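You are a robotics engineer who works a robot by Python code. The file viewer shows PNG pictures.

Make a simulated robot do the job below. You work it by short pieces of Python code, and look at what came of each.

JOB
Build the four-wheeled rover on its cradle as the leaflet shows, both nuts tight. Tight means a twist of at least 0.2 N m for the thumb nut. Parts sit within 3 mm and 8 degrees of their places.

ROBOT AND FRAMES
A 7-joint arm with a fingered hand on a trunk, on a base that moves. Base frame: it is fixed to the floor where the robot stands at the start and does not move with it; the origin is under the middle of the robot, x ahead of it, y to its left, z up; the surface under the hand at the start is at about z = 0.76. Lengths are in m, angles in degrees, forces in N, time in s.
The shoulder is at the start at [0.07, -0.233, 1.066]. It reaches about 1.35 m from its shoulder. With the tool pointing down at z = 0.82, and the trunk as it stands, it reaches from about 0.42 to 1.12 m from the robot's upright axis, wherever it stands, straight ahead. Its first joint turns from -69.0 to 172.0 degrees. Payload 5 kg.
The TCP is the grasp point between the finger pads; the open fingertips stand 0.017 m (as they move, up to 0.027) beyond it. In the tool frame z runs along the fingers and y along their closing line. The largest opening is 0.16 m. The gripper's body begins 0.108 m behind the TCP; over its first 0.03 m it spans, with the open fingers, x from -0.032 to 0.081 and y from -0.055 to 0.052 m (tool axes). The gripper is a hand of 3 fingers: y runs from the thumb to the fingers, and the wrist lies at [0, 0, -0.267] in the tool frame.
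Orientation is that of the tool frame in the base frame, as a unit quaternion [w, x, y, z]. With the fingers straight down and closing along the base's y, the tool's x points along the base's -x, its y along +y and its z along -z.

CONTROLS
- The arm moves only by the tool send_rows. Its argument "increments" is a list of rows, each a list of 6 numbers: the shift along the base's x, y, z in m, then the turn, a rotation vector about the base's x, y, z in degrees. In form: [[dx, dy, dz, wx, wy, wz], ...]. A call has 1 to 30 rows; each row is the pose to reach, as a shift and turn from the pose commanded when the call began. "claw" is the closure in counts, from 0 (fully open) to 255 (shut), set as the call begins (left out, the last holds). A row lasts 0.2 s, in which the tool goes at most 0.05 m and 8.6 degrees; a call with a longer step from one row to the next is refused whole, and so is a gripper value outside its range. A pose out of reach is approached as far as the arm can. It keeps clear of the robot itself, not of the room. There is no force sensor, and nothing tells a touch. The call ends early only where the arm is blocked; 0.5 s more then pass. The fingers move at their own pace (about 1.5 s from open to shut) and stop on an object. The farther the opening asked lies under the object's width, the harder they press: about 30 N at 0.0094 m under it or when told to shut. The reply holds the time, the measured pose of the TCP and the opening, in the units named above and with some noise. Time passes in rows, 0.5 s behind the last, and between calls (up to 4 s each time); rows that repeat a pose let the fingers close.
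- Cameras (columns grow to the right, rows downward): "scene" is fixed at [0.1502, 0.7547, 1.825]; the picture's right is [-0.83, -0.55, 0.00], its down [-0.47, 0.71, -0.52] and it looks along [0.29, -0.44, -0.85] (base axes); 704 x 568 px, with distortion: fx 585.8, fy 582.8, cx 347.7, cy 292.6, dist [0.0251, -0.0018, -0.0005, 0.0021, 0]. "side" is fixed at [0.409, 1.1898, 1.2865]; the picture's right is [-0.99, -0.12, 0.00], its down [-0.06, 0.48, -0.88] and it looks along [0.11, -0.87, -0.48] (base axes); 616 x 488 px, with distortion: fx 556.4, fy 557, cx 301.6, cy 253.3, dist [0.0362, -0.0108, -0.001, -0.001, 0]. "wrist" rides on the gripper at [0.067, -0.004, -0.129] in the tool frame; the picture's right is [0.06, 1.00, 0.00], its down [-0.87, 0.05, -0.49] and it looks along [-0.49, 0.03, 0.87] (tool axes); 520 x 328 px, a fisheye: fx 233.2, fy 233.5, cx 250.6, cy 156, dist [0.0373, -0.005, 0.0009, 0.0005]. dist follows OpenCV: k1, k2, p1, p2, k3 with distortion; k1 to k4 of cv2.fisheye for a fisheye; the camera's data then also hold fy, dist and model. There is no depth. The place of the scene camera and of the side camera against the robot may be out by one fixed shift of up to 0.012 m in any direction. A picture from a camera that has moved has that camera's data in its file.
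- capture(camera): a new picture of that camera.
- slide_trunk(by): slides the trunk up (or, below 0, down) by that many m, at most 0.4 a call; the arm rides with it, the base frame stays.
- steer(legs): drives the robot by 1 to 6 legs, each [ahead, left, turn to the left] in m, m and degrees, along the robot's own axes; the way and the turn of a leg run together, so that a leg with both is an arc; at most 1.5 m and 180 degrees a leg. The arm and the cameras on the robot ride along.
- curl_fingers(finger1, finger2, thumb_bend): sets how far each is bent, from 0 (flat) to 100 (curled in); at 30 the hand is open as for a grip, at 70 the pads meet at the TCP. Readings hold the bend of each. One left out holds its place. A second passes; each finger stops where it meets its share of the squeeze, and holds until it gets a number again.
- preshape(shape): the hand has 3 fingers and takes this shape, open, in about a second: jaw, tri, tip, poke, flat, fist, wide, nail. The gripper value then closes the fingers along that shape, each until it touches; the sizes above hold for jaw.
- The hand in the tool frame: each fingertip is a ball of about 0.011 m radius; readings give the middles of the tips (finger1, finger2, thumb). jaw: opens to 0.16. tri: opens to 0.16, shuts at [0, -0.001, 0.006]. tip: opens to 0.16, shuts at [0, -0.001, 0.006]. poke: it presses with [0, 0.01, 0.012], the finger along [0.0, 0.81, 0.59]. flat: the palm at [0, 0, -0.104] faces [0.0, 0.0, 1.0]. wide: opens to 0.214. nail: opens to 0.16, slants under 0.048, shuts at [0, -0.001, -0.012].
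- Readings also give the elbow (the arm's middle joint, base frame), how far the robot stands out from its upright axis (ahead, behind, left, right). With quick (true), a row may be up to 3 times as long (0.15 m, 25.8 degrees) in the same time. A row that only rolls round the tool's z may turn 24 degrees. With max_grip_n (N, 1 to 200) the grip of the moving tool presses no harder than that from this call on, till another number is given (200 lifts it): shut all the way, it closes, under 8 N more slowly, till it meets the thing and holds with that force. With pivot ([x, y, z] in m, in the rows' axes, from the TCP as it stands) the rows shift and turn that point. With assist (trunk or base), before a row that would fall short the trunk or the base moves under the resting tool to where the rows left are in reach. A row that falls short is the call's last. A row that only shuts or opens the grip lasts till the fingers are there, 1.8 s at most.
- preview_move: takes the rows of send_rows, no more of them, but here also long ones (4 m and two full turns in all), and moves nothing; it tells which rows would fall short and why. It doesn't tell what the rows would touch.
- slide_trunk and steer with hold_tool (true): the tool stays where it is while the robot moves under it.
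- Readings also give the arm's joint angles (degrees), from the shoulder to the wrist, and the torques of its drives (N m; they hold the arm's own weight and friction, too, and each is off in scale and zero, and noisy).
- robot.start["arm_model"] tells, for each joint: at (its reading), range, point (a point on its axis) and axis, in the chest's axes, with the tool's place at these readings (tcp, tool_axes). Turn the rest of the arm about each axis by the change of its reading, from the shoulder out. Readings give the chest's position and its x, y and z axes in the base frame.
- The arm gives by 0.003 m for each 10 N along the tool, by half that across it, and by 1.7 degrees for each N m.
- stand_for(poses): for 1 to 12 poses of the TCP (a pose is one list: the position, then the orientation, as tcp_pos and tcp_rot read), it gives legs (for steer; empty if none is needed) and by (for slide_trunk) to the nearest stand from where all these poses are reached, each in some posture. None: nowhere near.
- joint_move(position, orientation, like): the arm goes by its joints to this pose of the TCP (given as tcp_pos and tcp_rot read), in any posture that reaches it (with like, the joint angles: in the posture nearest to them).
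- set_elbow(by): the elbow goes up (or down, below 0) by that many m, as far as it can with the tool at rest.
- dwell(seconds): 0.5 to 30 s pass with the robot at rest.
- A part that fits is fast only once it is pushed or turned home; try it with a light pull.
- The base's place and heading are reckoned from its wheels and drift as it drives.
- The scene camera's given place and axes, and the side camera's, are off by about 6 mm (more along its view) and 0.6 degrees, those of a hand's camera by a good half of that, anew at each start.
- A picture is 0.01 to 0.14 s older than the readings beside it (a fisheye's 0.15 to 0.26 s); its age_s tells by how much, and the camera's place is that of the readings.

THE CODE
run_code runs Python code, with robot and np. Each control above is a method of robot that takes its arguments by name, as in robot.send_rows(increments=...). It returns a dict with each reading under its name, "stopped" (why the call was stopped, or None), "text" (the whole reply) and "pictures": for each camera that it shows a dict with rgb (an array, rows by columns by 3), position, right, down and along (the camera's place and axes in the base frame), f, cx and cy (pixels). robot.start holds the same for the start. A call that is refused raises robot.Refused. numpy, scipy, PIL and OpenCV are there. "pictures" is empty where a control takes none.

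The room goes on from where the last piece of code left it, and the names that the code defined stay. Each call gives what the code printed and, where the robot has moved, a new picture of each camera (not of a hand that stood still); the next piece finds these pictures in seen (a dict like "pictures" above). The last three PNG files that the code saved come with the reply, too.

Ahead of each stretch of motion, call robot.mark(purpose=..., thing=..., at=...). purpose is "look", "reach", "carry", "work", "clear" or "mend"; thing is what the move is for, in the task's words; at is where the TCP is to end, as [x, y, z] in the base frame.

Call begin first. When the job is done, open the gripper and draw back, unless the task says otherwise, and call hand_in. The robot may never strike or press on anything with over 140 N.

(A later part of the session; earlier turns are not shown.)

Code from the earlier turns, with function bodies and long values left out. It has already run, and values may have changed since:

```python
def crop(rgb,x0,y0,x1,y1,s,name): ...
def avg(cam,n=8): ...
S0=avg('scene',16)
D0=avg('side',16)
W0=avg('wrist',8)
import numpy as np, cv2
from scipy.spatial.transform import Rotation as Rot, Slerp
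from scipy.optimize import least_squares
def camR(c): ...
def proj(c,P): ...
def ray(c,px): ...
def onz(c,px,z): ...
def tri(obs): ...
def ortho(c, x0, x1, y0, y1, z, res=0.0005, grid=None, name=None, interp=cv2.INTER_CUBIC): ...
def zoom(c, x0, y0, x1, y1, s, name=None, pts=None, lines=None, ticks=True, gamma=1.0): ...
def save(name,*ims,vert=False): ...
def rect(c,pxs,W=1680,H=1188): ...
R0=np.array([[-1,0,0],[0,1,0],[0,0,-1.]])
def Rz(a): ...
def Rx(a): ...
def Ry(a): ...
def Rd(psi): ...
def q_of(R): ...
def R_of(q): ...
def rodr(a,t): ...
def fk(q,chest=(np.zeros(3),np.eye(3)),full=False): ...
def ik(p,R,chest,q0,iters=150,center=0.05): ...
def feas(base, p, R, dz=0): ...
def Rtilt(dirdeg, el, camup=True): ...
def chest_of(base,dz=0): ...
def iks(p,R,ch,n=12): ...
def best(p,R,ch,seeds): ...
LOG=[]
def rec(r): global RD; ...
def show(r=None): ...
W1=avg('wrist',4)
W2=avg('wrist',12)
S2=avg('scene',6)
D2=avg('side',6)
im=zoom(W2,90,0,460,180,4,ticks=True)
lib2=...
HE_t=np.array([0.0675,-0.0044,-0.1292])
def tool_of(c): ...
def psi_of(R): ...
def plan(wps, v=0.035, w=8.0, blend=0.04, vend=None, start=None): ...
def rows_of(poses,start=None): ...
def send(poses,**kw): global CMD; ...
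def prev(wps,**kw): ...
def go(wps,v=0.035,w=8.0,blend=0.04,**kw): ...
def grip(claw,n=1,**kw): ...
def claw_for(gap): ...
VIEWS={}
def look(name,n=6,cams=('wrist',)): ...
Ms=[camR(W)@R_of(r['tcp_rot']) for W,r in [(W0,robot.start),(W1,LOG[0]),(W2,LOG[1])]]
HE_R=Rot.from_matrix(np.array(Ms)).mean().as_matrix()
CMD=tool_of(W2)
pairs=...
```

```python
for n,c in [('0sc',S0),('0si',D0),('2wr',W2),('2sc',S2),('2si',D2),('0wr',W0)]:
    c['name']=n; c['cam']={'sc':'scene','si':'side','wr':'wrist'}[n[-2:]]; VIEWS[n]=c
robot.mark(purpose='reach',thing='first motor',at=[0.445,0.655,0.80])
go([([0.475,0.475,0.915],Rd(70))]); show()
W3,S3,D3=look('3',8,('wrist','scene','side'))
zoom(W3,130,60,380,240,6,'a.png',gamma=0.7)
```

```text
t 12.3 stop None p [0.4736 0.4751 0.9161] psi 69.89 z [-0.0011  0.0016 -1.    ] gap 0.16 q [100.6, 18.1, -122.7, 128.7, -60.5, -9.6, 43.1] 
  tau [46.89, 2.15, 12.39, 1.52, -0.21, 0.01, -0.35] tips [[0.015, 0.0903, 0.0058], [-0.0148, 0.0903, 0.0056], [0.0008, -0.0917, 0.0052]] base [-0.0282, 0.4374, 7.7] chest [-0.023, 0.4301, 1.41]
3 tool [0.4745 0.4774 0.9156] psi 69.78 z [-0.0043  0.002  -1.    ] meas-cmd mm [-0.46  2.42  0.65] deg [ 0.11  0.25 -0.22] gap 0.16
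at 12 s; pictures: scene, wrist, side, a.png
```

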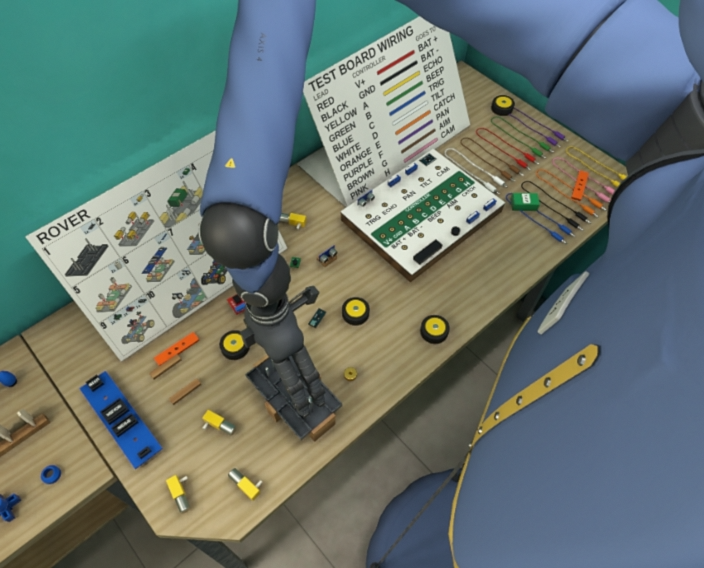

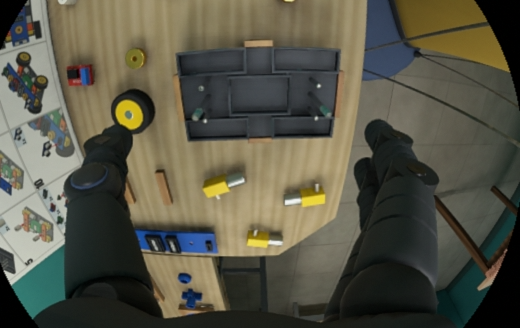

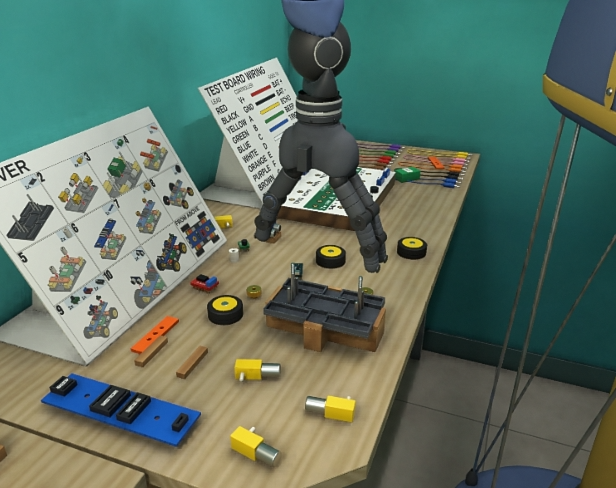

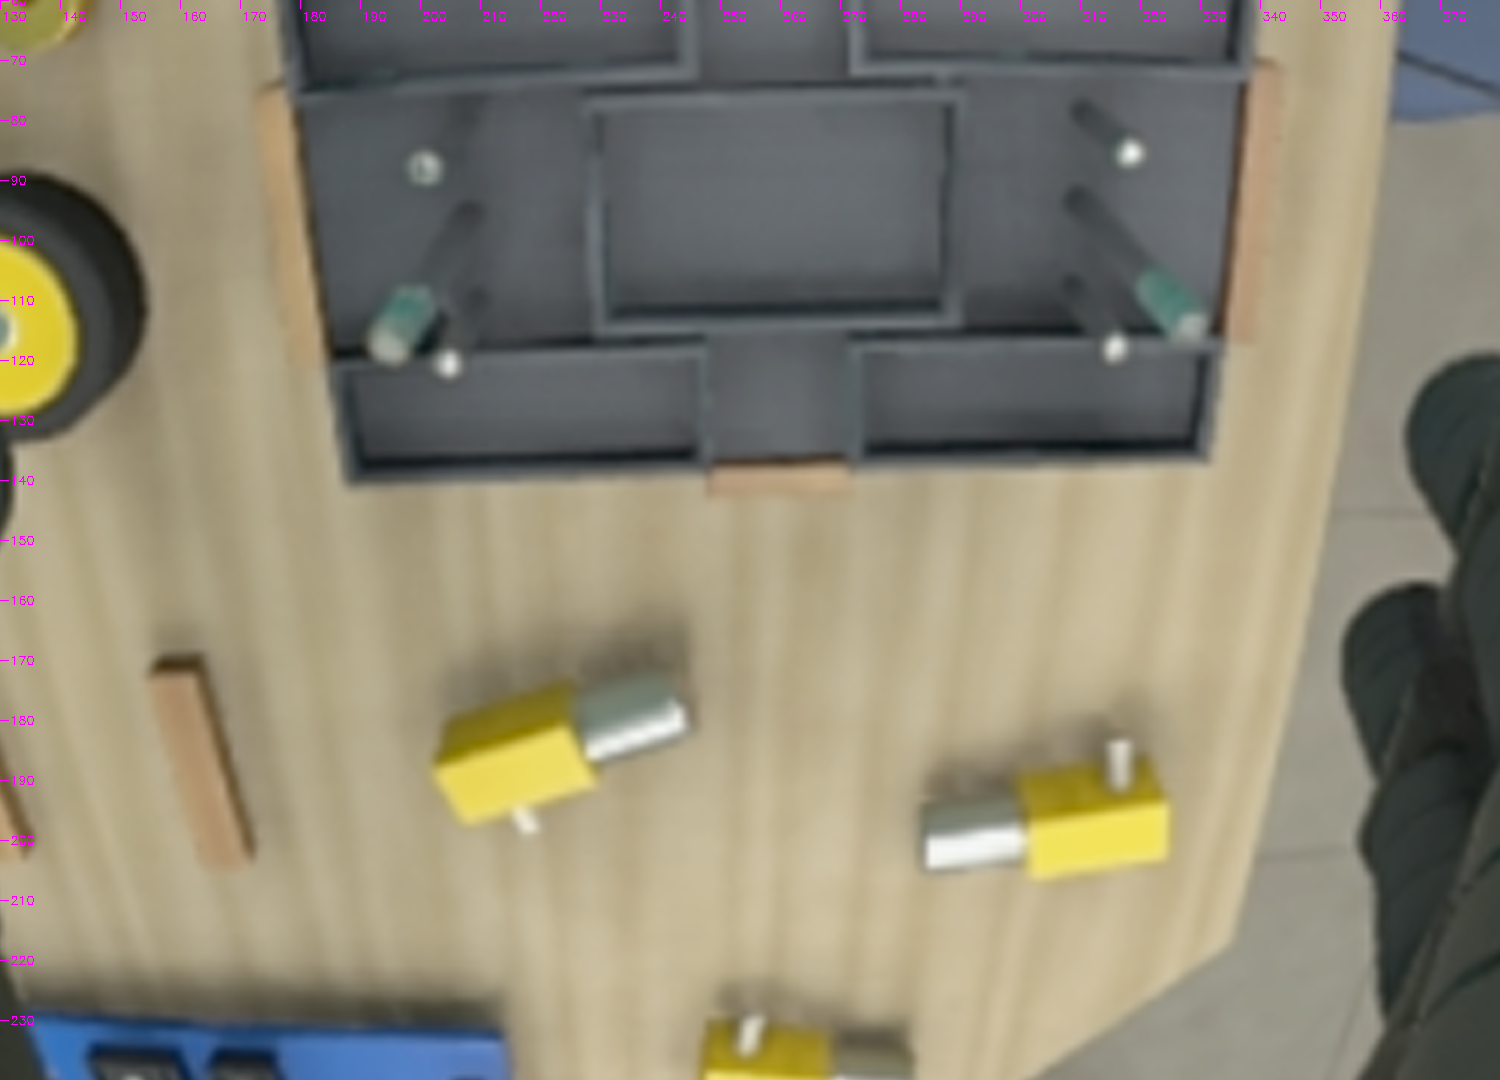

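```python
lib3=r'''
from scipy.ndimage import map_coordinates, gaussian_filter1d
PR={}; PRI={}      # parameters (mm, degrees) and priors name->(mean,sigma)
def setp(name,val,sig=None):
    PR[name]=float(val)
    if sig is not None: PRI[name]=(float(val),sig)
def rv(v): 
    v=np.radians(np.asarray(v,float)); t=np.linalg.norm(v)
    return np.eye(3) if t<1e-12 else rodr(v/t,t)
def g6(pre): return np.array([PR.get(pre+k,0.) for k in('x','y','z')])*1e-3, rv([PR.get(pre+k,0.) for k in('rx','ry','rz')])
def toolpose(c):
    # best estimate of the tool in a hand picture
    p,R=c['tool0'] if 'tool0' in c else c.setdefault('tool0',tool_of(c))
    t,Q=g6('v'+c['name']+'.'); p=p+t; R=Q@R
    f=c.get('frame')
    if f:
        t,Q=g6(f+'.'); p=Q@(p-CEN)+CEN+t; R=Q@R
    return p,R
CEN=np.array([0.463,0.475,0.8])
def cal(c):
    d=dict(c)
    if c['cam']=='wrist':
        p,R=toolpose(c); t,Q=g6('he.')
        d['position']=p+R@(HE_t+t); M=HE_R@Q.T@R.T
        d['f']=c['f']*(1+PR.get('he.f',0)/100); d['fy']=c['fy']*(1+PR.get('he.f',0)/100)
    else:
        t,Q=g6(c['cam']+'.'); d['position']=np.asarray(c['position'])+t; M=camR(c)@Q.T
    d['right'],d['down'],d['along']=M; return d
class Mod:
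    def __init__(s,cp): s.cp=cp; s.P=[]; s.T=[]; s.prims=[]; s.W=[]; s.ids=[]
    def add(s,P,T,w): s.ids.append(np.full(len(P),len(s.P))); s.P.append(P); s.T.append(T); s.W.append(np.full(len(P),w))
    def line(s,a,b,n=10,w=1.,m=1.2):
        a=np.array(a,float); b=np.array(b,float); L=np.linalg.norm(b-a); e=min(m/L,0.3); t=np.linspace(e,1-e,n)[:,None]
        s.add(a+(b-a)*t,np.tile((b-a)/L,(n,1)),w)
    def rect(s,x0,x1,y0,y1,z,nx=10,ny=5,w=1.):
        s.line((x0,y0,z),(x1,y0,z),nx,w); s.line((x0,y1,z),(x1,y1,z),nx,w); s.line((x0,y0,z),(x0,y1,z),ny,w); s.line((x1,y0,z),(x1,y1,z),ny,w)
    def solid(s,x0,x1,y0,y1,z0,z1): s.prims.append(('b',np.minimum([x0,y0,z0],[x1,y1,z1]),np.maximum([x0,y0,z0],[x1,y1,z1])))
    def box(s,x0,x1,y0,y1,z0,z1,n=(10,6,6),w=1.,wb=0.3,wv=None):
        s.solid(x0,x1,y0,y1,z0,z1); s.rect(x0,x1,y0,y1,z1,n[0],n[1],w)
        if wb: s.rect(x0,x1,y0,y1,z0,n[0],n[1],wb)
        if n[2]:
            for x in(x0,x1):
                for y in(y0,y1): s.line((x,y,z0),(x,y,z1),n[2],w if wv is None else wv)
    def circle(s,c,ax,r,n=24,w=1.):
        e=np.eye(3); u=e[(ax+1)%3]; v=e[(ax+2)%3]; a=(np.arange(n)+.5)[:,None]*2*np.pi/n
        s.add(np.array(c,float)+r*(np.cos(a)*u+np.sin(a)*v),-np.sin(a)*u+np.cos(a)*v,w)
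    def cyl(s,c,ax,r,a0,a1,n=8,nc=20,w=1.,w0=1.,w1=1.,solid=True):
        e=np.eye(3)[ax]; c=np.array(c,float); c[ax]=0
        if solid: s.prims.append(('c',c,ax,r,min(a0,a1),max(a0,a1)))
        if w0: s.circle(c+a0*e,ax,r,nc,w0)
        if w1: s.circle(c+a1*e,ax,r,nc,w1)
        if n:
            d=s.cp-c; d[ax]=0; D=max(np.linalg.norm(d),r*1.001); d=d/max(np.linalg.norm(d),1e-9); o=np.cross(e,d); k=r/D
            for sg in(1,-1):
                q=c+r*(k*d+sg*np.sqrt(1-k*k)*o); s.line(q+a0*e,q+a1*e,n,w)
MODELS={}; OBJ={}
def addobj(name,model,x,y,z,yaw,parent=None,rx=0,ry=0):
    OBJ[name]={'model':model,'parent':parent}
    for k,v in zip(('x','y','z','yaw','rx','ry'),(x,y,z,yaw,rx,ry)): PR[name+'.'+k]=float(v)
def opose(name,c=None):
    o=OBJ[name]; t=np.array([PR[name+'.'+k] for k in 'xyz'])*1e-3
    R=rv([PR[name+'.rx'],PR[name+'.ry'],0])@rv([0,0,PR[name+'.yaw']])@o.get('R0',np.eye(3)); par=o['parent']
    if par=='table': t=t+[0,0,PR['tz']*1e-3]
    elif par=='tool':
        p,Q=toolpose(c if c['cam']=='wrist' else VIEWS[c['name'][:-2]+'wr']); Q=Q@R0; t=p+Q@t; R=Q@R
    elif par: p,Q=opose(par,c); t=p+Q@t; R=Q@R
    return t,R
def build(name,c,d):
    t,R=opose(name,c); m=Mod(R.T@(d['position']-t)*1e3); MODELS[OBJ[name]['model']](m); return m,t,R
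def samples(name,c,d):
    m,t,R=build(name,c,d); return np.concatenate(m.P)*1e-3@R.T+t,np.concatenate(m.T)@R.T,np.concatenate(m.W),m,t,R
def blocked(P,cp,m,t,R,eps=0.25):
    o=(P-t)@R*1e3; e=(cp-t)@R*1e3; D=e-o; D/=np.linalg.norm(D,axis=1,keepdims=True); D=np.where(np.abs(D)<1e-9,1e-9,D); hit=np.zeros(len(P),bool)
    for pr in m.prims:
        if pr[0]=='b':
            a=(pr[1]+eps-o)/D; b=(pr[2]-eps-o)/D; t0=np.minimum(a,b).max(1); t1=np.maximum(a,b).min(1)
        else:
            _,c,ax,r,a0,a1=pr; k=[i for i in range(3) if i!=ax]; oo=(o-c)[:,k]; dd=D[:,k]
            A=(dd*dd).sum(1); B=(oo*dd).sum(1); C=(oo*oo).sum(1)-(r-eps)**2; q=B*B-A*C; sq=np.sqrt(np.maximum(q,0))
            a=(a0+eps-o[:,ax])/D[:,ax]; b=(a1-eps-o[:,ax])/D[:,ax]
            t0=np.maximum((-B-sq)/A,np.minimum(a,b)); t1=np.where(q>0,np.minimum((-B+sq)/A,np.maximum(a,b)),-1)
        hit|=(t1>t0)&(t1>0)
    return hit
def handballs(c):
    rd=c.get('rd') or {}
    w=c if c['cam']=='wrist' else VIEWS.get(c['name'][:-2]+'wr')
    if w is None or 'fingertips' not in (w.get('rd') or {}): return np.zeros((0,4))
    p,R=toolpose(w); B=[]
    for i,tip in enumerate(w['rd']['fingertips']):
        tip=np.array(tip); sg=1 if i<2 else -1; base=np.array([tip[0],sg*0.035,-0.115]); kn=tip+[0,sg*(0.004 if w['rd']['shape']!='nail' else 0.015),-0.03]
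        for s in np.linspace(0,1,6): B.append(np.r_[p+R@(tip+(kn-tip)*s),0.0115+0.002*s])
        mid=(kn+base)/2+[0,sg*0.012,0]
        for s in np.linspace(0,1,6): B.append(np.r_[p+R@(kn+(mid-kn)*s),0.015]); B.append(np.r_[p+R@(mid+(base-mid)*s),0.016])
    if c['cam']!='wrist':
        for z in np.arange(-0.13,-0.45,-0.03): B.append(np.r_[p+R@[0,0,z],0.058])
        B.append(np.r_[p+R@[0.07,0,-0.14],0.03])
    return np.array(B)
def visible(P,c,d,parts):
    vis=np.ones(len(P),bool)
    for m,t,R in parts: vis&=~blocked(P,d['position'],m,t,R)
    B=handballs(c)
    if len(B):
        D=d['position']-P; L=np.linalg.norm(D,axis=1); D=D/L[:,None]; V=B[None,:,:3]-P[:,None]; s=np.clip((V*D[:,None]).sum(2),0,L[:,None])
        vis&=(np.linalg.norm(V-s[...,None]*D[:,None],axis=2)>B[None,:,3]).all(1)
    uv=proj(d,P); H,W=c['rgb'].shape[:2]
    vis&=(uv[:,0]>3)&(uv[:,0]<W-4)&(uv[:,1]>3)&(uv[:,1]<H-4)&((P-d['position'])@d['along']>0.01)
    if c['cam']=='wrist': vis&=(np.hypot(uv[:,0]-c['cx'],uv[:,1]-c['cy'])<245)&(uv[:,1]<305)
    return vis
def measure(c,uv,nrm,rad,thr=3.0):
    st=0.25; off=np.arange(-rad-1.5,rad+1.5+1e-6,st); tg=np.stack([-nrm[:,1],nrm[:,0]],1); prof=0
    img=c.setdefault('_f',c['rgb'].astype(np.float32))
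    for a in(-0.8,0,0.8):
        X=(uv[:,None]+nrm[:,None]*off[None,:,None]+a*tg[:,None]).astype(np.float32)
        prof=prof+cv2.remap(img,X[...,0],X[...,1],cv2.INTER_CUBIC,borderMode=cv2.BORDER_REPLICATE)/3
    G=np.linalg.norm(gaussian_filter1d(prof,1.6,axis=1,order=1,mode='nearest'),axis=2)/st
    pk=np.zeros_like(G,bool); pk[:,1:-1]=(G[:,1:-1]>=G[:,:-2])&(G[:,1:-1]>G[:,2:]); pk&=(np.abs(off)<=rad)[None]
    sc=np.where(pk,np.sqrt(G)*np.exp(-0.5*(off/(0.7*rad))**2),0); j=np.clip(sc.argmax(1),1,len(off)-2); i=np.arange(len(uv))
    a,b,cc=G[i,j-1],G[i,j],G[i,j+1]; o=off[j]+st*0.5*(a-cc)/np.minimum(a-2*b+cc,-1e-9)
    ok=(sc.max(1)>0)&(b>thr); return np.where(ok,o,0),ok*np.clip(b/25,0.15,1)**0.5
def assoc(c,names,rad,occ=()):
    d=cal(c); S={n:samples(n,c,d) for n in list(names)+[o for o in occ if o not in names]}; parts=[s[3:] for s in S.values()]; out=[]
    for n in names:
        P,T,W=S[n][:3]; idx=np.where(visible(P,c,d,parts)&(W>0))[0]
        if len(idx)==0: continue
        uv=proj(d,P[idx]); tg=proj(d,P[idx]+T[idx]*1e-3)-uv; L=np.linalg.norm(tg,axis=1); tg/=L[:,None]; nrm=np.stack([tg[:,1],-tg[:,0]],1)
        o,w=measure(c,uv,nrm,rad); w=w*W[idx]*np.minimum(1,np.sqrt(L)); k=w>0
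        out.append((n,idx[k],(uv+nrm*o[:,None])[k],nrm[k],w[k]))
    return out
def fit(obs,free,rads=(3,2,1.5,1.2),sig=0.5,verbose=True,extra=None,occ=()):
    # obs: list of (view,[objects]); free: parameter names
    free=list(free)
    for n in free: PR.setdefault(n,0.)
    for rad in rads:
        A=[(c,assoc(c,names,rad,occ)) for c,names in obs]
        def rview(c,aa):
            d=cal(c); return np.concatenate([((proj(d,samples(n,c,d)[0][idx])-q)*nrm).sum(1) for n,idx,q,nrm,w in aa]+[np.zeros(0)])
        Wt=np.concatenate([a[4] for c,aa in A for a in aa])
        for it in range(2):
            r0=[rview(c,aa) for c,aa in A]; r=np.concatenate(r0); e0=extra() if extra else np.zeros(0)
            if it==0:
                J=np.zeros((len(r),len(free))); Je=np.zeros((len(e0),len(free)))
                for j,n in enumerate(free):
                    PR[n]+=0.02; pre=n.split('.')[0]; col=[]
                    for (c,aa),rr in zip(A,r0):
                        skip=(pre in('scene','side') and c['cam']!=pre) or (pre[0]=='v' and pre[1:] in VIEWS and pre[1:-2]!=c['name'][:-2])
                        col.append(np.zeros(len(rr)) if skip else (rview(c,aa)-rr)/0.02)
                    J[:,j]=np.concatenate(col)
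                    if extra: Je[:,j]=(extra()-e0)/0.02
                    PR[n]-=0.02
            x=np.array([PR[n] for n in free]); mu=np.array([PRI.get(n,(PR[n],30))[0] for n in free]); sg=np.array([PRI.get(n,(0,30))[1] for n in free]); dx=np.zeros(len(free))
            for k in range(4):
                rr=r+J@dx; w=Wt**2/(1+(rr/(0.35*rad))**2)/sig**2
                H=J.T@(J*w[:,None])+np.diag(1/sg**2)+Je.T@Je; dx=-np.linalg.solve(H,J.T@(w*r)+(x-mu)/sg**2+Je.T@e0)
            for n,v in zip(free,x+dx): PR[n]=float(v)
    sd=np.sqrt(np.diag(np.linalg.inv(H)))
    if verbose:
        print(' | '.join('%s n%d med%.2f'%(c['name'],len(rr),np.median(np.abs(rr)) if len(rr) else 0) for (c,aa),rr in zip(A,[rview(c,aa) for c,aa in A])))
        print(', '.join('%s %.2f(%.2f)'%(n,PR[n],s) for n,s in zip(free,sd) if not(n[0]=='v' and verbose!=2)))
    return A
def over(c,names,s=None,pad=12,gamma=0.8,box=None,occ=(),draw=True,size=900):
    d=cal(c); S={n:samples(n,c,d) for n in list(names)+[o for o in occ if o not in names]}; parts=[v[3:] for v in S.values()]
    uvs=[proj(d,S[n][0]) for n in names]; U=np.concatenate(uvs); H,W=c['rgb'].shape[:2]
    if box is None: box=(max(0,int(U[:,0].min()-pad)),max(0,int(U[:,1].min()-pad)),min(W,int(U[:,0].max()+pad)),min(H,int(U[:,1].max()+pad)))
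    s=s or min(14,size/max(box[2]-box[0],box[3]-box[1])); im=zoom(c,*box,s,gamma=gamma)
    if draw:
        for n,uv in zip(names,uvs):
            for p in uv[visible(S[n][0],c,d,parts)]: cv2.circle(im,(int((p[0]-box[0])*s*16),int((p[1]-box[1])*s*16)),18,(255,0,0) if 'strap' not in OBJ[n]['model'] and 'red' not in OBJ[n]['model'] else (0,255,255),-1,cv2.LINE_AA,4)
    return im
def six(pre,st=None,sr=None):
    n=[pre+'.'+k for k in('x','y','z','rx','ry','rz')]
    if st:
        for i,k in enumerate(n): PR.setdefault(k,0.); PRI.setdefault(k,(0.,st if i<3 else sr))
    return n
def vfree(*cs): return sum([six('v'+c['name'],0.6,0.12) for c in cs],[])
def xyw(*ns): return [n+'.'+k for n in ns for k in('x','y','yaw')]
def orthoobj(c,name,z,hx,hy,res=0.2,grid=10,gamma=0.7,cx=0,cy=0):
    # object's x to the right, y up; mm
    d=cal(c); t,R=opose(name,c); xs=np.arange(cx-hx,cx+hx,res); ys=np.arange(cy+hy,cy-hy,-res); X,Y=np.meshgrid(xs,ys)
    uv=proj(d,np.stack([X,Y,np.full_like(X,z)],-1)*1e-3@R.T+t).astype(np.float32)
    im=cv2.remap((255*(c['rgb']/255.)**gamma).astype(np.uint8),uv[...,0],uv[...,1],cv2.INTER_CUBIC); ov=im.copy()
    if grid:
        for x in np.arange(np.ceil(xs[0]/grid)*grid,xs[-1],grid): k=int(round((x-xs[0])/res)); cv2.line(ov,(k,0),(k,len(ys)),(0,255,255),1); cv2.putText(im,'%g'%x,(k+2,12),0,0.4,(255,0,255),1)
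        for y in np.arange(np.ceil(ys[-1]/grid)*grid,ys[0],grid): k=int(round((ys[0]-y)/res)); cv2.line(ov,(0,k),(len(xs),k),(0,255,255),1); cv2.putText(im,'%g'%y,(2,k-2),0,0.4,(255,0,255),1)
    return cv2.addWeighted(im,0.8,ov,0.2,0)
'''
open('lib3.py','w').write(lib3); exec(lib3)
zoom(W3,160,30,360,150,7.5,'a.png',gamma=0.6)
print(onz(W3,np.array([(177,51),(341,47),(187.5,141),(331.5,137.5)]),0.8025))
print(onz(W3,np.array([(200.7,87.8),(318.3,85.3),(204.7,120.6),(315.8,118)]),0.827))
print(tri([(W3,(203,188.5)),(W2,(362.5,51))]),tri([(W3,(208,197.3)),(W2,(362.5,51))]))
```

```text
[[0.5311 0.4037 0.8025]
 [0.3673 0.4464 0.8025]
 [0.5595 0.5029 0.8025]
 [0.395  0.5472 0.8025]]
[[0.5145 0.4454 0.827 ]
 [0.4058 0.4745 0.827 ]
 [0.5228 0.4781 0.827 ]
 [0.4145 0.5071 0.827 ]]
(array([0.5764, 0.5924, 0.7841]), [array([2.33, 3.9 ]), array([-3.75, -0.17])]) (array([0.5744, 0.5981, 0.7883]), [array([-0.3 , -0.41]), array([ 0.42, -0.02])])
at 12 s; pictures: a.png
```

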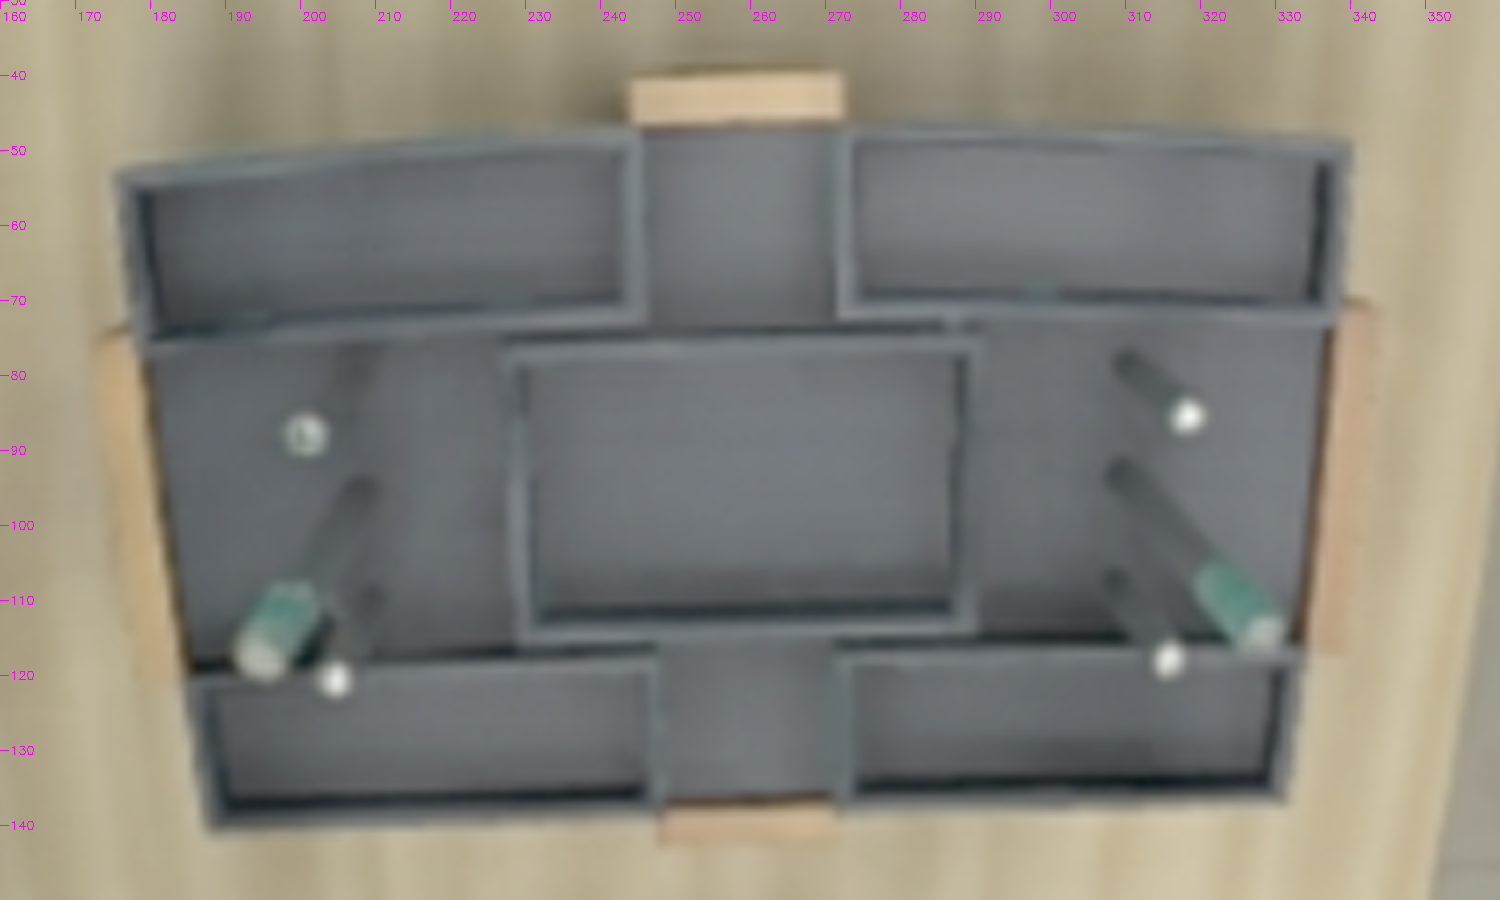

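```python
pts={k:[(S0,a),(D0,b)] for k,(a,b) in pairs.items()}
for k,p in {'c_fr':(175.5,52.7),'c_nr':(340.2,49),'c_fl':(187.3,141),'c_nl':(331.5,137.3),'pin_fr':(200.7,87.8),'pin_nr':(318.3,85.3),'pin_fl':(204.7,120.6),'pin_nl':(315.8,118),'A1':(202.3,188),'A2':(207.8,197.4),'A3':(224,181.5),'B1':(324.4,193.5),'B2':(301,196.5),'B3':(301.3,206.5),'deck3':(214,232)}.items(): pts[k].append((W3,p))
for k,p in {'A1':(353.5,51.2),'A2':(363,52.2),'deck3':(393,78),'deck4':(411,93),'deck1':(336.7,161.5),'c_fl':(313.7,20)}.items(): pts[k].append((W2,p))
pts['hub1']=[(S0,(233,341.7)),(D0,(225,303.3)),(W2,(270.8,56.5)),(W3,(128.5,115))]
pts['nut1']=[(S0,(267,330.2)),(D0,(254,288.6)),(W2,(238,28))]
pts['sp1']=[(S0,(277.8,272.6)),(D0,(233.6,250.5)),(W2,(160.7,55.7))]
pts['BR']=[(S0,(286.8,248.2)),(D0,(226.4,239.6)),(W2,(127.5,67.7))]
pts['BL']=[(S0,(121.2,360.6)),(D0,(86,365)),(W2,(322.7,155.5))]
pts['TR']=[(S0,(228.2,123)),(D0,(148.2,106)),(W2,(31,218))]
pts['w4']=[(S0,(503.8,101.6)),(D0,(341.5,138))]
CAMF=six('scene',12,0.8)+six('side',12,0.8)+six('he',3,0.4)
fr=CAMF+vfree(W2,W3)
def ba(pts,fr):
    keys=list(pts); X0=np.concatenate([tri([(cal(c),p) for c,p in pts[k]])[0]*1e3 for k in keys])
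    def res(x):
        for n,v in zip(fr,x): PR[n]=v
        X=x[len(fr):].reshape(-1,3)*1e-3; C={}
        out=[]
        for k,P in zip(keys,X):
            for c,p in pts[k]:
                if c['name'] not in C: C[c['name']]=cal(c)
                out+=list((proj(C[c['name']],P)-p)/0.4)
        return np.r_[out,[(PR[n]-PRI[n][0])/PRI[n][1] for n in fr]]
    s=least_squares(res,np.r_[[PR[n] for n in fr],X0],loss='soft_l1',f_scale=2); r=res(s.x)
    print('rms',np.sqrt(np.mean(r[:-len(fr)]**2))*0.4); print({n:round(PR[n],2) for n in fr})
    return dict(zip(keys,s.x[len(fr):].reshape(-1,3)))
X=ba(pts,fr)
for k,v in X.items(): print(k,np.round(v,1))
```

```text
rms 0.2382241495190733
{'scene.x': np.float64(4.49), 'scene.y': np.float64(5.86), 'scene.z': np.float64(3.87), 'scene.rx': np.float64(0.01), 'scene.ry': np.float64(0.43), 'scene.rz': np.float64(0.07), 'side.x': np.float64(2.39), 'side.y': np.float64(-1.52), 'side.z': np.float64(2.2), 'side.rx': np.float64(-0.14), 'side.ry': np.float64(-0.02), 'side.rz': np.float64(-0.02), 'he.x': np.float64(4.29), 'he.y': np.float64(1.79), 'he.z': np.float64(0.37), 'he.rx': np.float64(-0.0), 'he.ry': np.float64(-0.53), 'he.rz': np.float64(0.05), 'v2wr.x': np.float64(-0.03), 'v2wr.y': np.float64(0.13), 'v2wr.z': np.float64(-0.02), 'v2wr.rx': np.float64(-0.02), 'v2wr.ry': np.float64(-0.02), 'v2wr.rz': np.float64(-0.04), 'v3wr.x': np.float64(0.02), 'v3wr.y': np.float64(-0.14), 'v3wr.z': np.float64(0.01), 'v3wr.rx': np.float64(0.04), 'v3wr.ry': np.float64(0.0), 'v3wr.rz': np.float64(0.03)}
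c_fr [528.  403.7 811.5]
c_nr [370.  445.5 812.9]
c_fl [553.3 497.8 812.1]
c_nl [394.8 540.5 811.6]
pin_fl [517.9 473.7 836. ]
pin_fr [509.7 442.3 836. ]
pin_nl [413.9 501.4 836.7]
pin_nr [405.5 470.1 836.5]
stud_n [410.4 484.6 870.9]
cr_bot [382.2 518.2 762.2]
A1 [577.5 584.6 783. ]
A2 [575.8 603.  782.7]
A3 [541.6 581.7 783.7]
B1 [407.8 646.7 783.4]
B2 [443.8 641.8 782.7]
B3 [446.1 660.8 783.2]
C1 [545.3 707.1 783.4]
C2 [552.8 723.8 784.5]
C3 [512.8 722.4 782.9]
deck1 [796.4 633.  777.7]
deck2 [811.  686.4 776.6]
deck3 [600.  684.2 776.3]
deck4 [614.  738.6 777. ]
hub1 [626.3 450.3 784.3]
nut1 [590.6 389.  776.2]
sp1 [654.1 267.9 782.3]
BR [684.9 197.9 767.9]
BL [792.9 601.2 765.5]
TR [ 830.6  157.5 1024.5]
w4 [ 490.  -485.5  782.3]
at 12 s; pictures: none, as the robot has not moved
```

```python
def ballcirc(d,P,r,n=40):
    v=P-d['position']; D=np.linalg.norm(v); v/=D; u=np.cross(v,[0.3,0.5,0.8]); u/=np.linalg.norm(u); w=np.cross(v,u); a=np.linspace(0,2*np.pi,n)[:,None]
    return proj(d,P-v*r*r/D+r*np.sqrt(1-(r/D)**2)*(np.cos(a)*u+np.sin(a)*w))
def tipsover(c,box,s,gamma=0.5,nominal=False):
    w=c if c['cam']=='wrist' else VIEWS[c['name'][:-2]+'wr']
    p,R=toolpose(w); L=[(ballcirc(cal(c),p+R@np.array(t),0.011),(255,0,0)) for t in w['rd']['fingertips']]
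    if nominal: L+=[(ballcirc(c,p+R@np.array(t),0.011),(0,255,0)) for t in w['rd']['fingertips']]
    return zoom(c,*box,s,lines=L,gamma=gamma)
save('a.png',tipsover(W3,(70,110,150,200),8,nominal=True),tipsover(W3,(335,110,425,200),8,nominal=True))
save('b.png',tipsover(D3,(240,140,400,285),8,nominal=True))
```

```text
at 12 s; pictures: a.png, b.png
```

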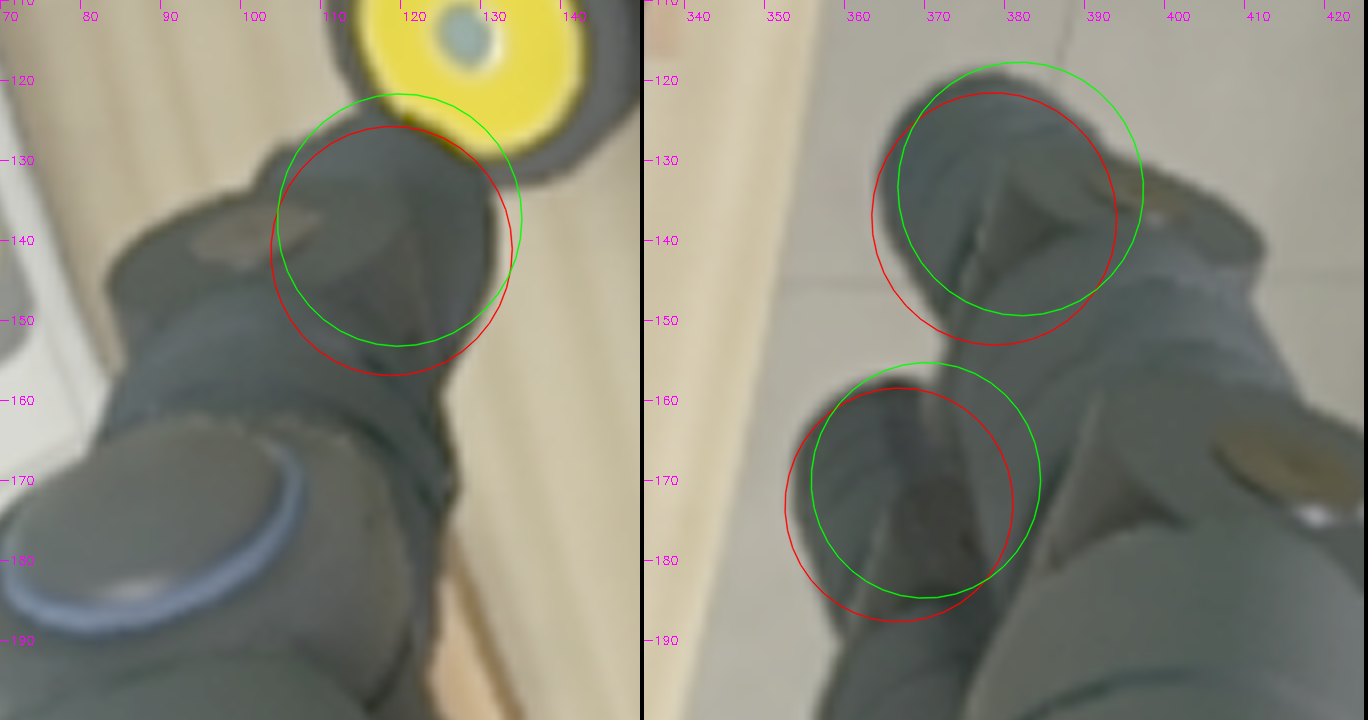

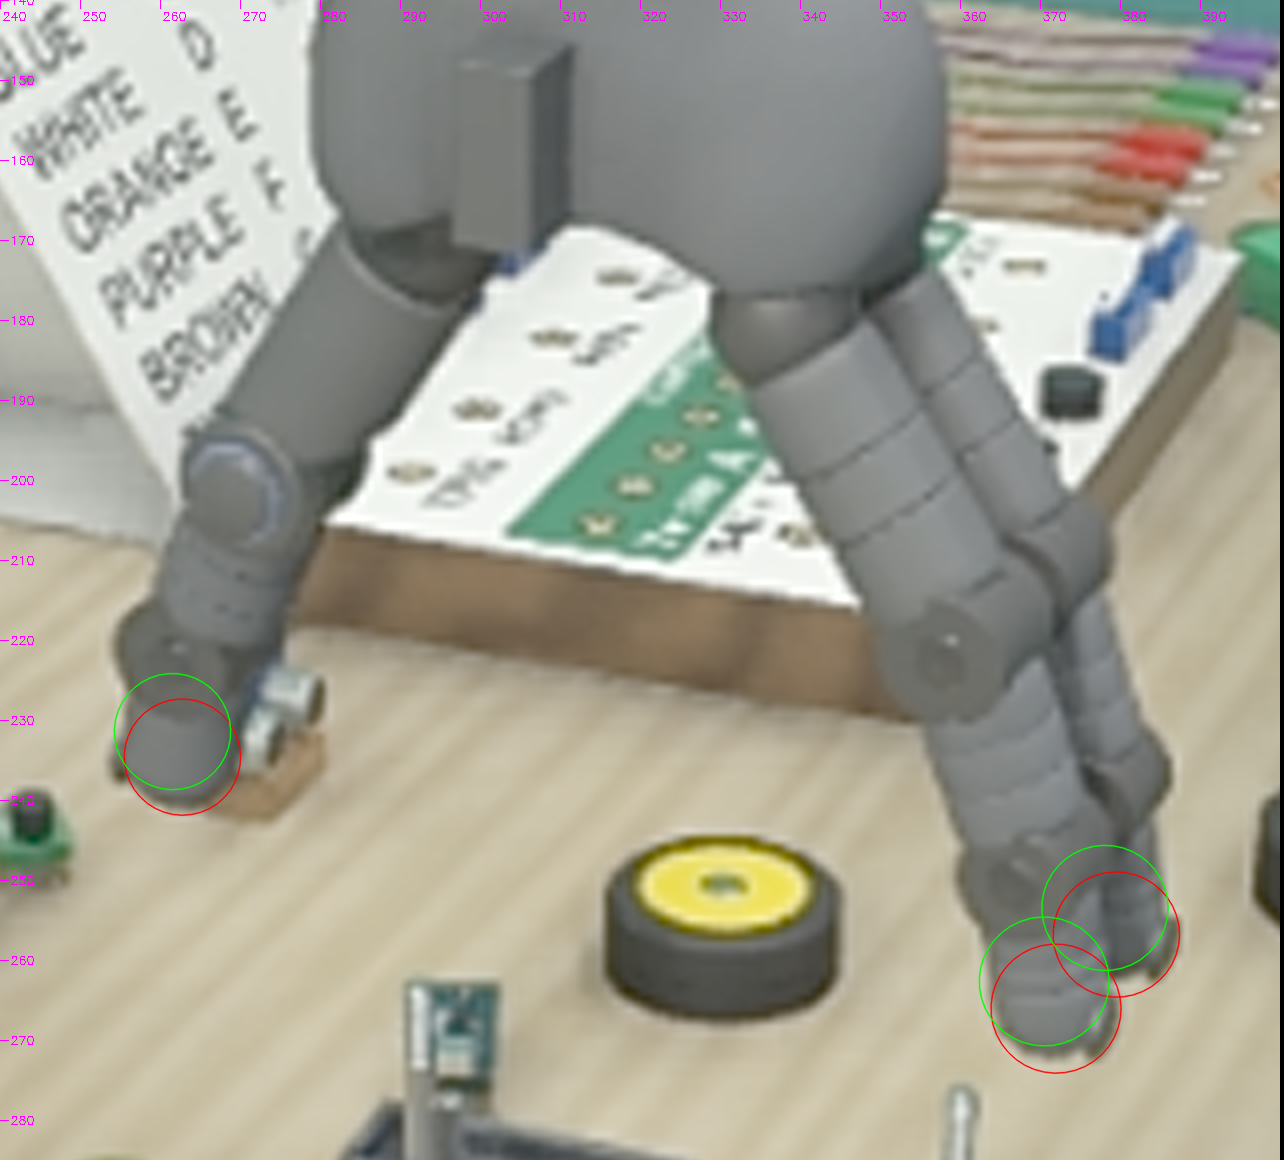

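```python
for k,v,s in [('tz',761,5),('c.hx',82,2),('c.hy',49,2),('c.t',2,0.5),('c.h',5,1.5),('c.pt',4,1.5),('c.x0',14.5,3),('c.y0',27,3),('c.bx',28,3),('c.by',18,3),('c.sx',54,2),('c.py',16.2,1),('c.ph',29,3),('c.sh',64,3),('c.sr',3,0.5),('c.pr',2.5,0.5),('c.th',46,5),
              ('k.w',6,2),('k.ex',82.5,2),('k.ey',25,2),('k.sx',12.5,2),('k.sy',49.5,2),('k.h',2,3),
              ('m.gl',37,1),('m.cl',26,2),('m.w',9.5,0.7),('m.h',22,1),('m.r',9.5,1),('m.sx',11,2),('m.sl',14,2),('m.sr',2.7,0.5)]: setp(k,v,s)
def chassis(m):
    g=lambda k:PR['c.'+k]; hx,hy,t,h=g('hx'),g('hy'),g('t'),g('h')
    m.solid(-hx,hx,-hy,hy,-g('pt'),0)
    def pocket(x0,x1,y0,y1,nx,ny):
        m.solid(x0-t,x0,y0-t,y1+t,0,h); m.solid(x1,x1+t,y0-t,y1+t,0,h); m.solid(x0-t,x1+t,y0-t,y0,0,h); m.solid(x0-t,x1+t,y1,y1+t,0,h)
        m.rect(x0,x1,y0,y1,h,nx,ny,0.7); m.rect(x0-t,x1+t,y0-t,y1+t,h,nx,ny,0.7); m.rect(x0,x1,y0,y1,0,nx//2,ny//2,0.4)
    for sx in(1,-1):
        for sy in(1,-1):
            pocket(*sorted([sx*g('x0'),sx*(hx-t)]),*sorted([sy*g('y0'),sy*(hy-t)]),14,6)
            m.line((sx*15,sy*hy,-g('pt')),(sx*hx,sy*hy,-g('pt')),12); m.line((sx*hx,sy*27,-g('pt')),(sx*hx,sy*hy,-g('pt')),5); m.line((sx*hx,sy*hy,-g('pt')),(sx*hx,sy*hy,h),3)
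            m.cyl((sx*g('sx'),sy*g('py'),0),2,g('pr'),0,g('ph')-1,n=8,nc=10,w0=0,w1=0.3)
        m.cyl((sx*g('sx'),0,0),2,g('sr'),0,g('th'),n=10,w0=0,w1=0); m.cyl((sx*g('sx'),0,0),2,g('sr'),g('th'),g('sh')-1,n=8,nc=10,w=1.5,w0=0,w1=0.3)
    pocket(-g('bx'),g('bx'),-g('by'),g('by'),12,8)
    k=lambda q:PR['k.'+q]; zb=PR['tz']-PR['ch.z']
    for s in(1,-1):
        m.box(s*k('ex'),s*(k('ex')+k('w')),-k('ey'),k('ey'),zb,k('h'),n=(3,12,6),wb=0.5)
        m.box(-k('sx'),k('sx'),s*k('sy'),s*(k('sy')+k('w')),zb,k('h'),n=(7,3,6),wb=0.5)
    m.solid(-k('ex'),k('ex'),-k('ey'),k('ey'),zb,-g('pt')); m.solid(-k('sx'),k('sx'),-k('sy'),k('sy'),zb,-g('pt'))
MODELS['chassis']=chassis
def motor(m,sg):
    # origin: middle of the whole length, on the bottom; +x to the gearbox end
    g=lambda k:PR['m.'+k]; L=(g('gl')+g('cl'))/2
    m.box(L-g('gl'),L,-g('w'),g('w'),0,g('h'),n=(14,8,7),wb=0.5)
    m.cyl((0,0,g('h')/2),0,g('r'),-L,L-g('gl'),n=8,nc=20,w=0.4,w0=0.6,w1=0)
    m.cyl((L-g('sx'),0,g('h')/2),1,g('sr'),sg*g('w'),sg*(g('w')+g('sl')),n=5,nc=8,w=0.7,w0=0,w1=0.5)
MODELS['motorL']=lambda m:motor(m,1); MODELS['motorR']=lambda m:motor(m,-1)
addobj('ch','chassis',461.6,471.9,807,-15)
def minit(name,model,P1,P3,sg):
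    # P1: top corner at the gearbox end, P3: the corner at the can end on the same side (sg=+1 left)
    d=(P1-P3)[:2]; d/=np.linalg.norm(d); l=np.array([-d[1],d[0]]); c=P1[:2]-d*31.5-sg*l*9.5
    addobj(name,model,c[0],c[1],0,np.degrees(np.arctan2(d[1],d[0])),'table')
minit('mA','motorL',X['A1'],X['A3'],-1); minit('mB','motorL',X['B1'],X['B2'],1); minit('mC','motorR',X['C1'],X['C3'],-1)
Wm=['mA','mB','mC']
obs=[(S0,['ch']+Wm),(D0,['ch']+Wm),(W3,['ch']+Wm),(W2,['ch','mA','mC'])]
dims=[k for k in PR if k[:2] in('c.','k.','m.')]
fit(obs,xyw('ch',*Wm)+['ch.z','tz'],rads=(2,1.5));
fit(obs,xyw('ch',*Wm)+['ch.z','tz']+dims+CAMF+vfree(W2,W3),rads=(2,1.5,1.2,1.0));
save('a.png',over(W3,['ch'],size=1400,gamma=0.6)); save('b.png',over(D0,['ch']+Wm,size=1200))
```

```text
0sc n1204 med0.38 | 0si n1176 med0.39 | 3wr n1145 med0.42 | 2wr n335 med0.41
ch.x 461.66(0.04), ch.y 471.78(0.04), ch.yaw -14.81(0.05), mA.x 545.46(0.12), mA.y 591.12(0.14), mA.yaw 4.84(0.43), mB.x 440.06(0.12), mB.y 652.27(0.15), mB.yaw 172.58(0.45), mC.x 521.46(0.11), mC.y 728.76(0.13), mC.yaw -25.35(0.37), ch.z 806.13(0.09), tz 761.31(0.09)
0sc n1167 med0.23 | 0si n1132 med0.24 | 3wr n1121 med0.27 | 2wr n326 med0.21
ch.x 461.19(1.34), ch.y 472.87(1.38), ch.yaw -14.81(0.29), mA.x 545.49(1.75), mA.y 591.68(1.88), mA.yaw 4.70(0.54), mB.x 439.43(2.04), mB.y 652.77(2.21), mB.yaw 172.70(0.55), mC.x 521.35(2.33), mC.y 729.34(2.56), mC.yaw -25.69(0.49), ch.z 804.83(2.83), tz 762.01(2.91), c.hx 82.29(0.48), c.hy 49.25(0.29), c.t 2.13(0.10), c.h 5.76(0.51), c.pt 3.41(0.57), c.x0 14.76(0.16), c.y0 25.82(0.18), c.bx 28.23(0.26), c.by 19.06(0.18), c.sx 53.80(0.31), c.py 16.32(0.22), c.ph 31.70(0.87), c.sh 64.36(1.14), c.sr 3.07(0.07), c.pr 2.09(0.13), c.th 46.00(5.00), k.w 6.29(0.15), k.ex 83.15(0.48), k.ey 25.84(0.24), k.sx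 13.73(0.17), k.sy 49.56(0.31), k.h 3.09(0.53), m.gl 36.04(0.24), m.cl 25.92(0.28), m.w 9.30(0.08), m.h 20.25(0.32), m.r 9.23(0.23), m.sx 10.42(0.25), m.sl 13.57(0.54), m.sr 2.33(0.18), scene.x -1.02(5.27), scene.y 7.60(5.32), scene.z 0.26(5.60), scene.rx -0.05(0.22), scene.ry 0.13(0.25), scene.rz 0.06(0.29), side.x 2.34(4.70), side.y 0.32(5.12), side.z 2.73(3.35), side.rx -0.12(0.12), side.ry -0.04(0.10), side.rz -0.08(0.29), he.x 2.57(1.26), he.y 3.03(1.28), he.z 0.55(2.47), he.rx 0.13(0.12), he.ry -0.29(0.14), he.rz 0.07(0.29)
at 12 s; pictures: a.png, b.png
```

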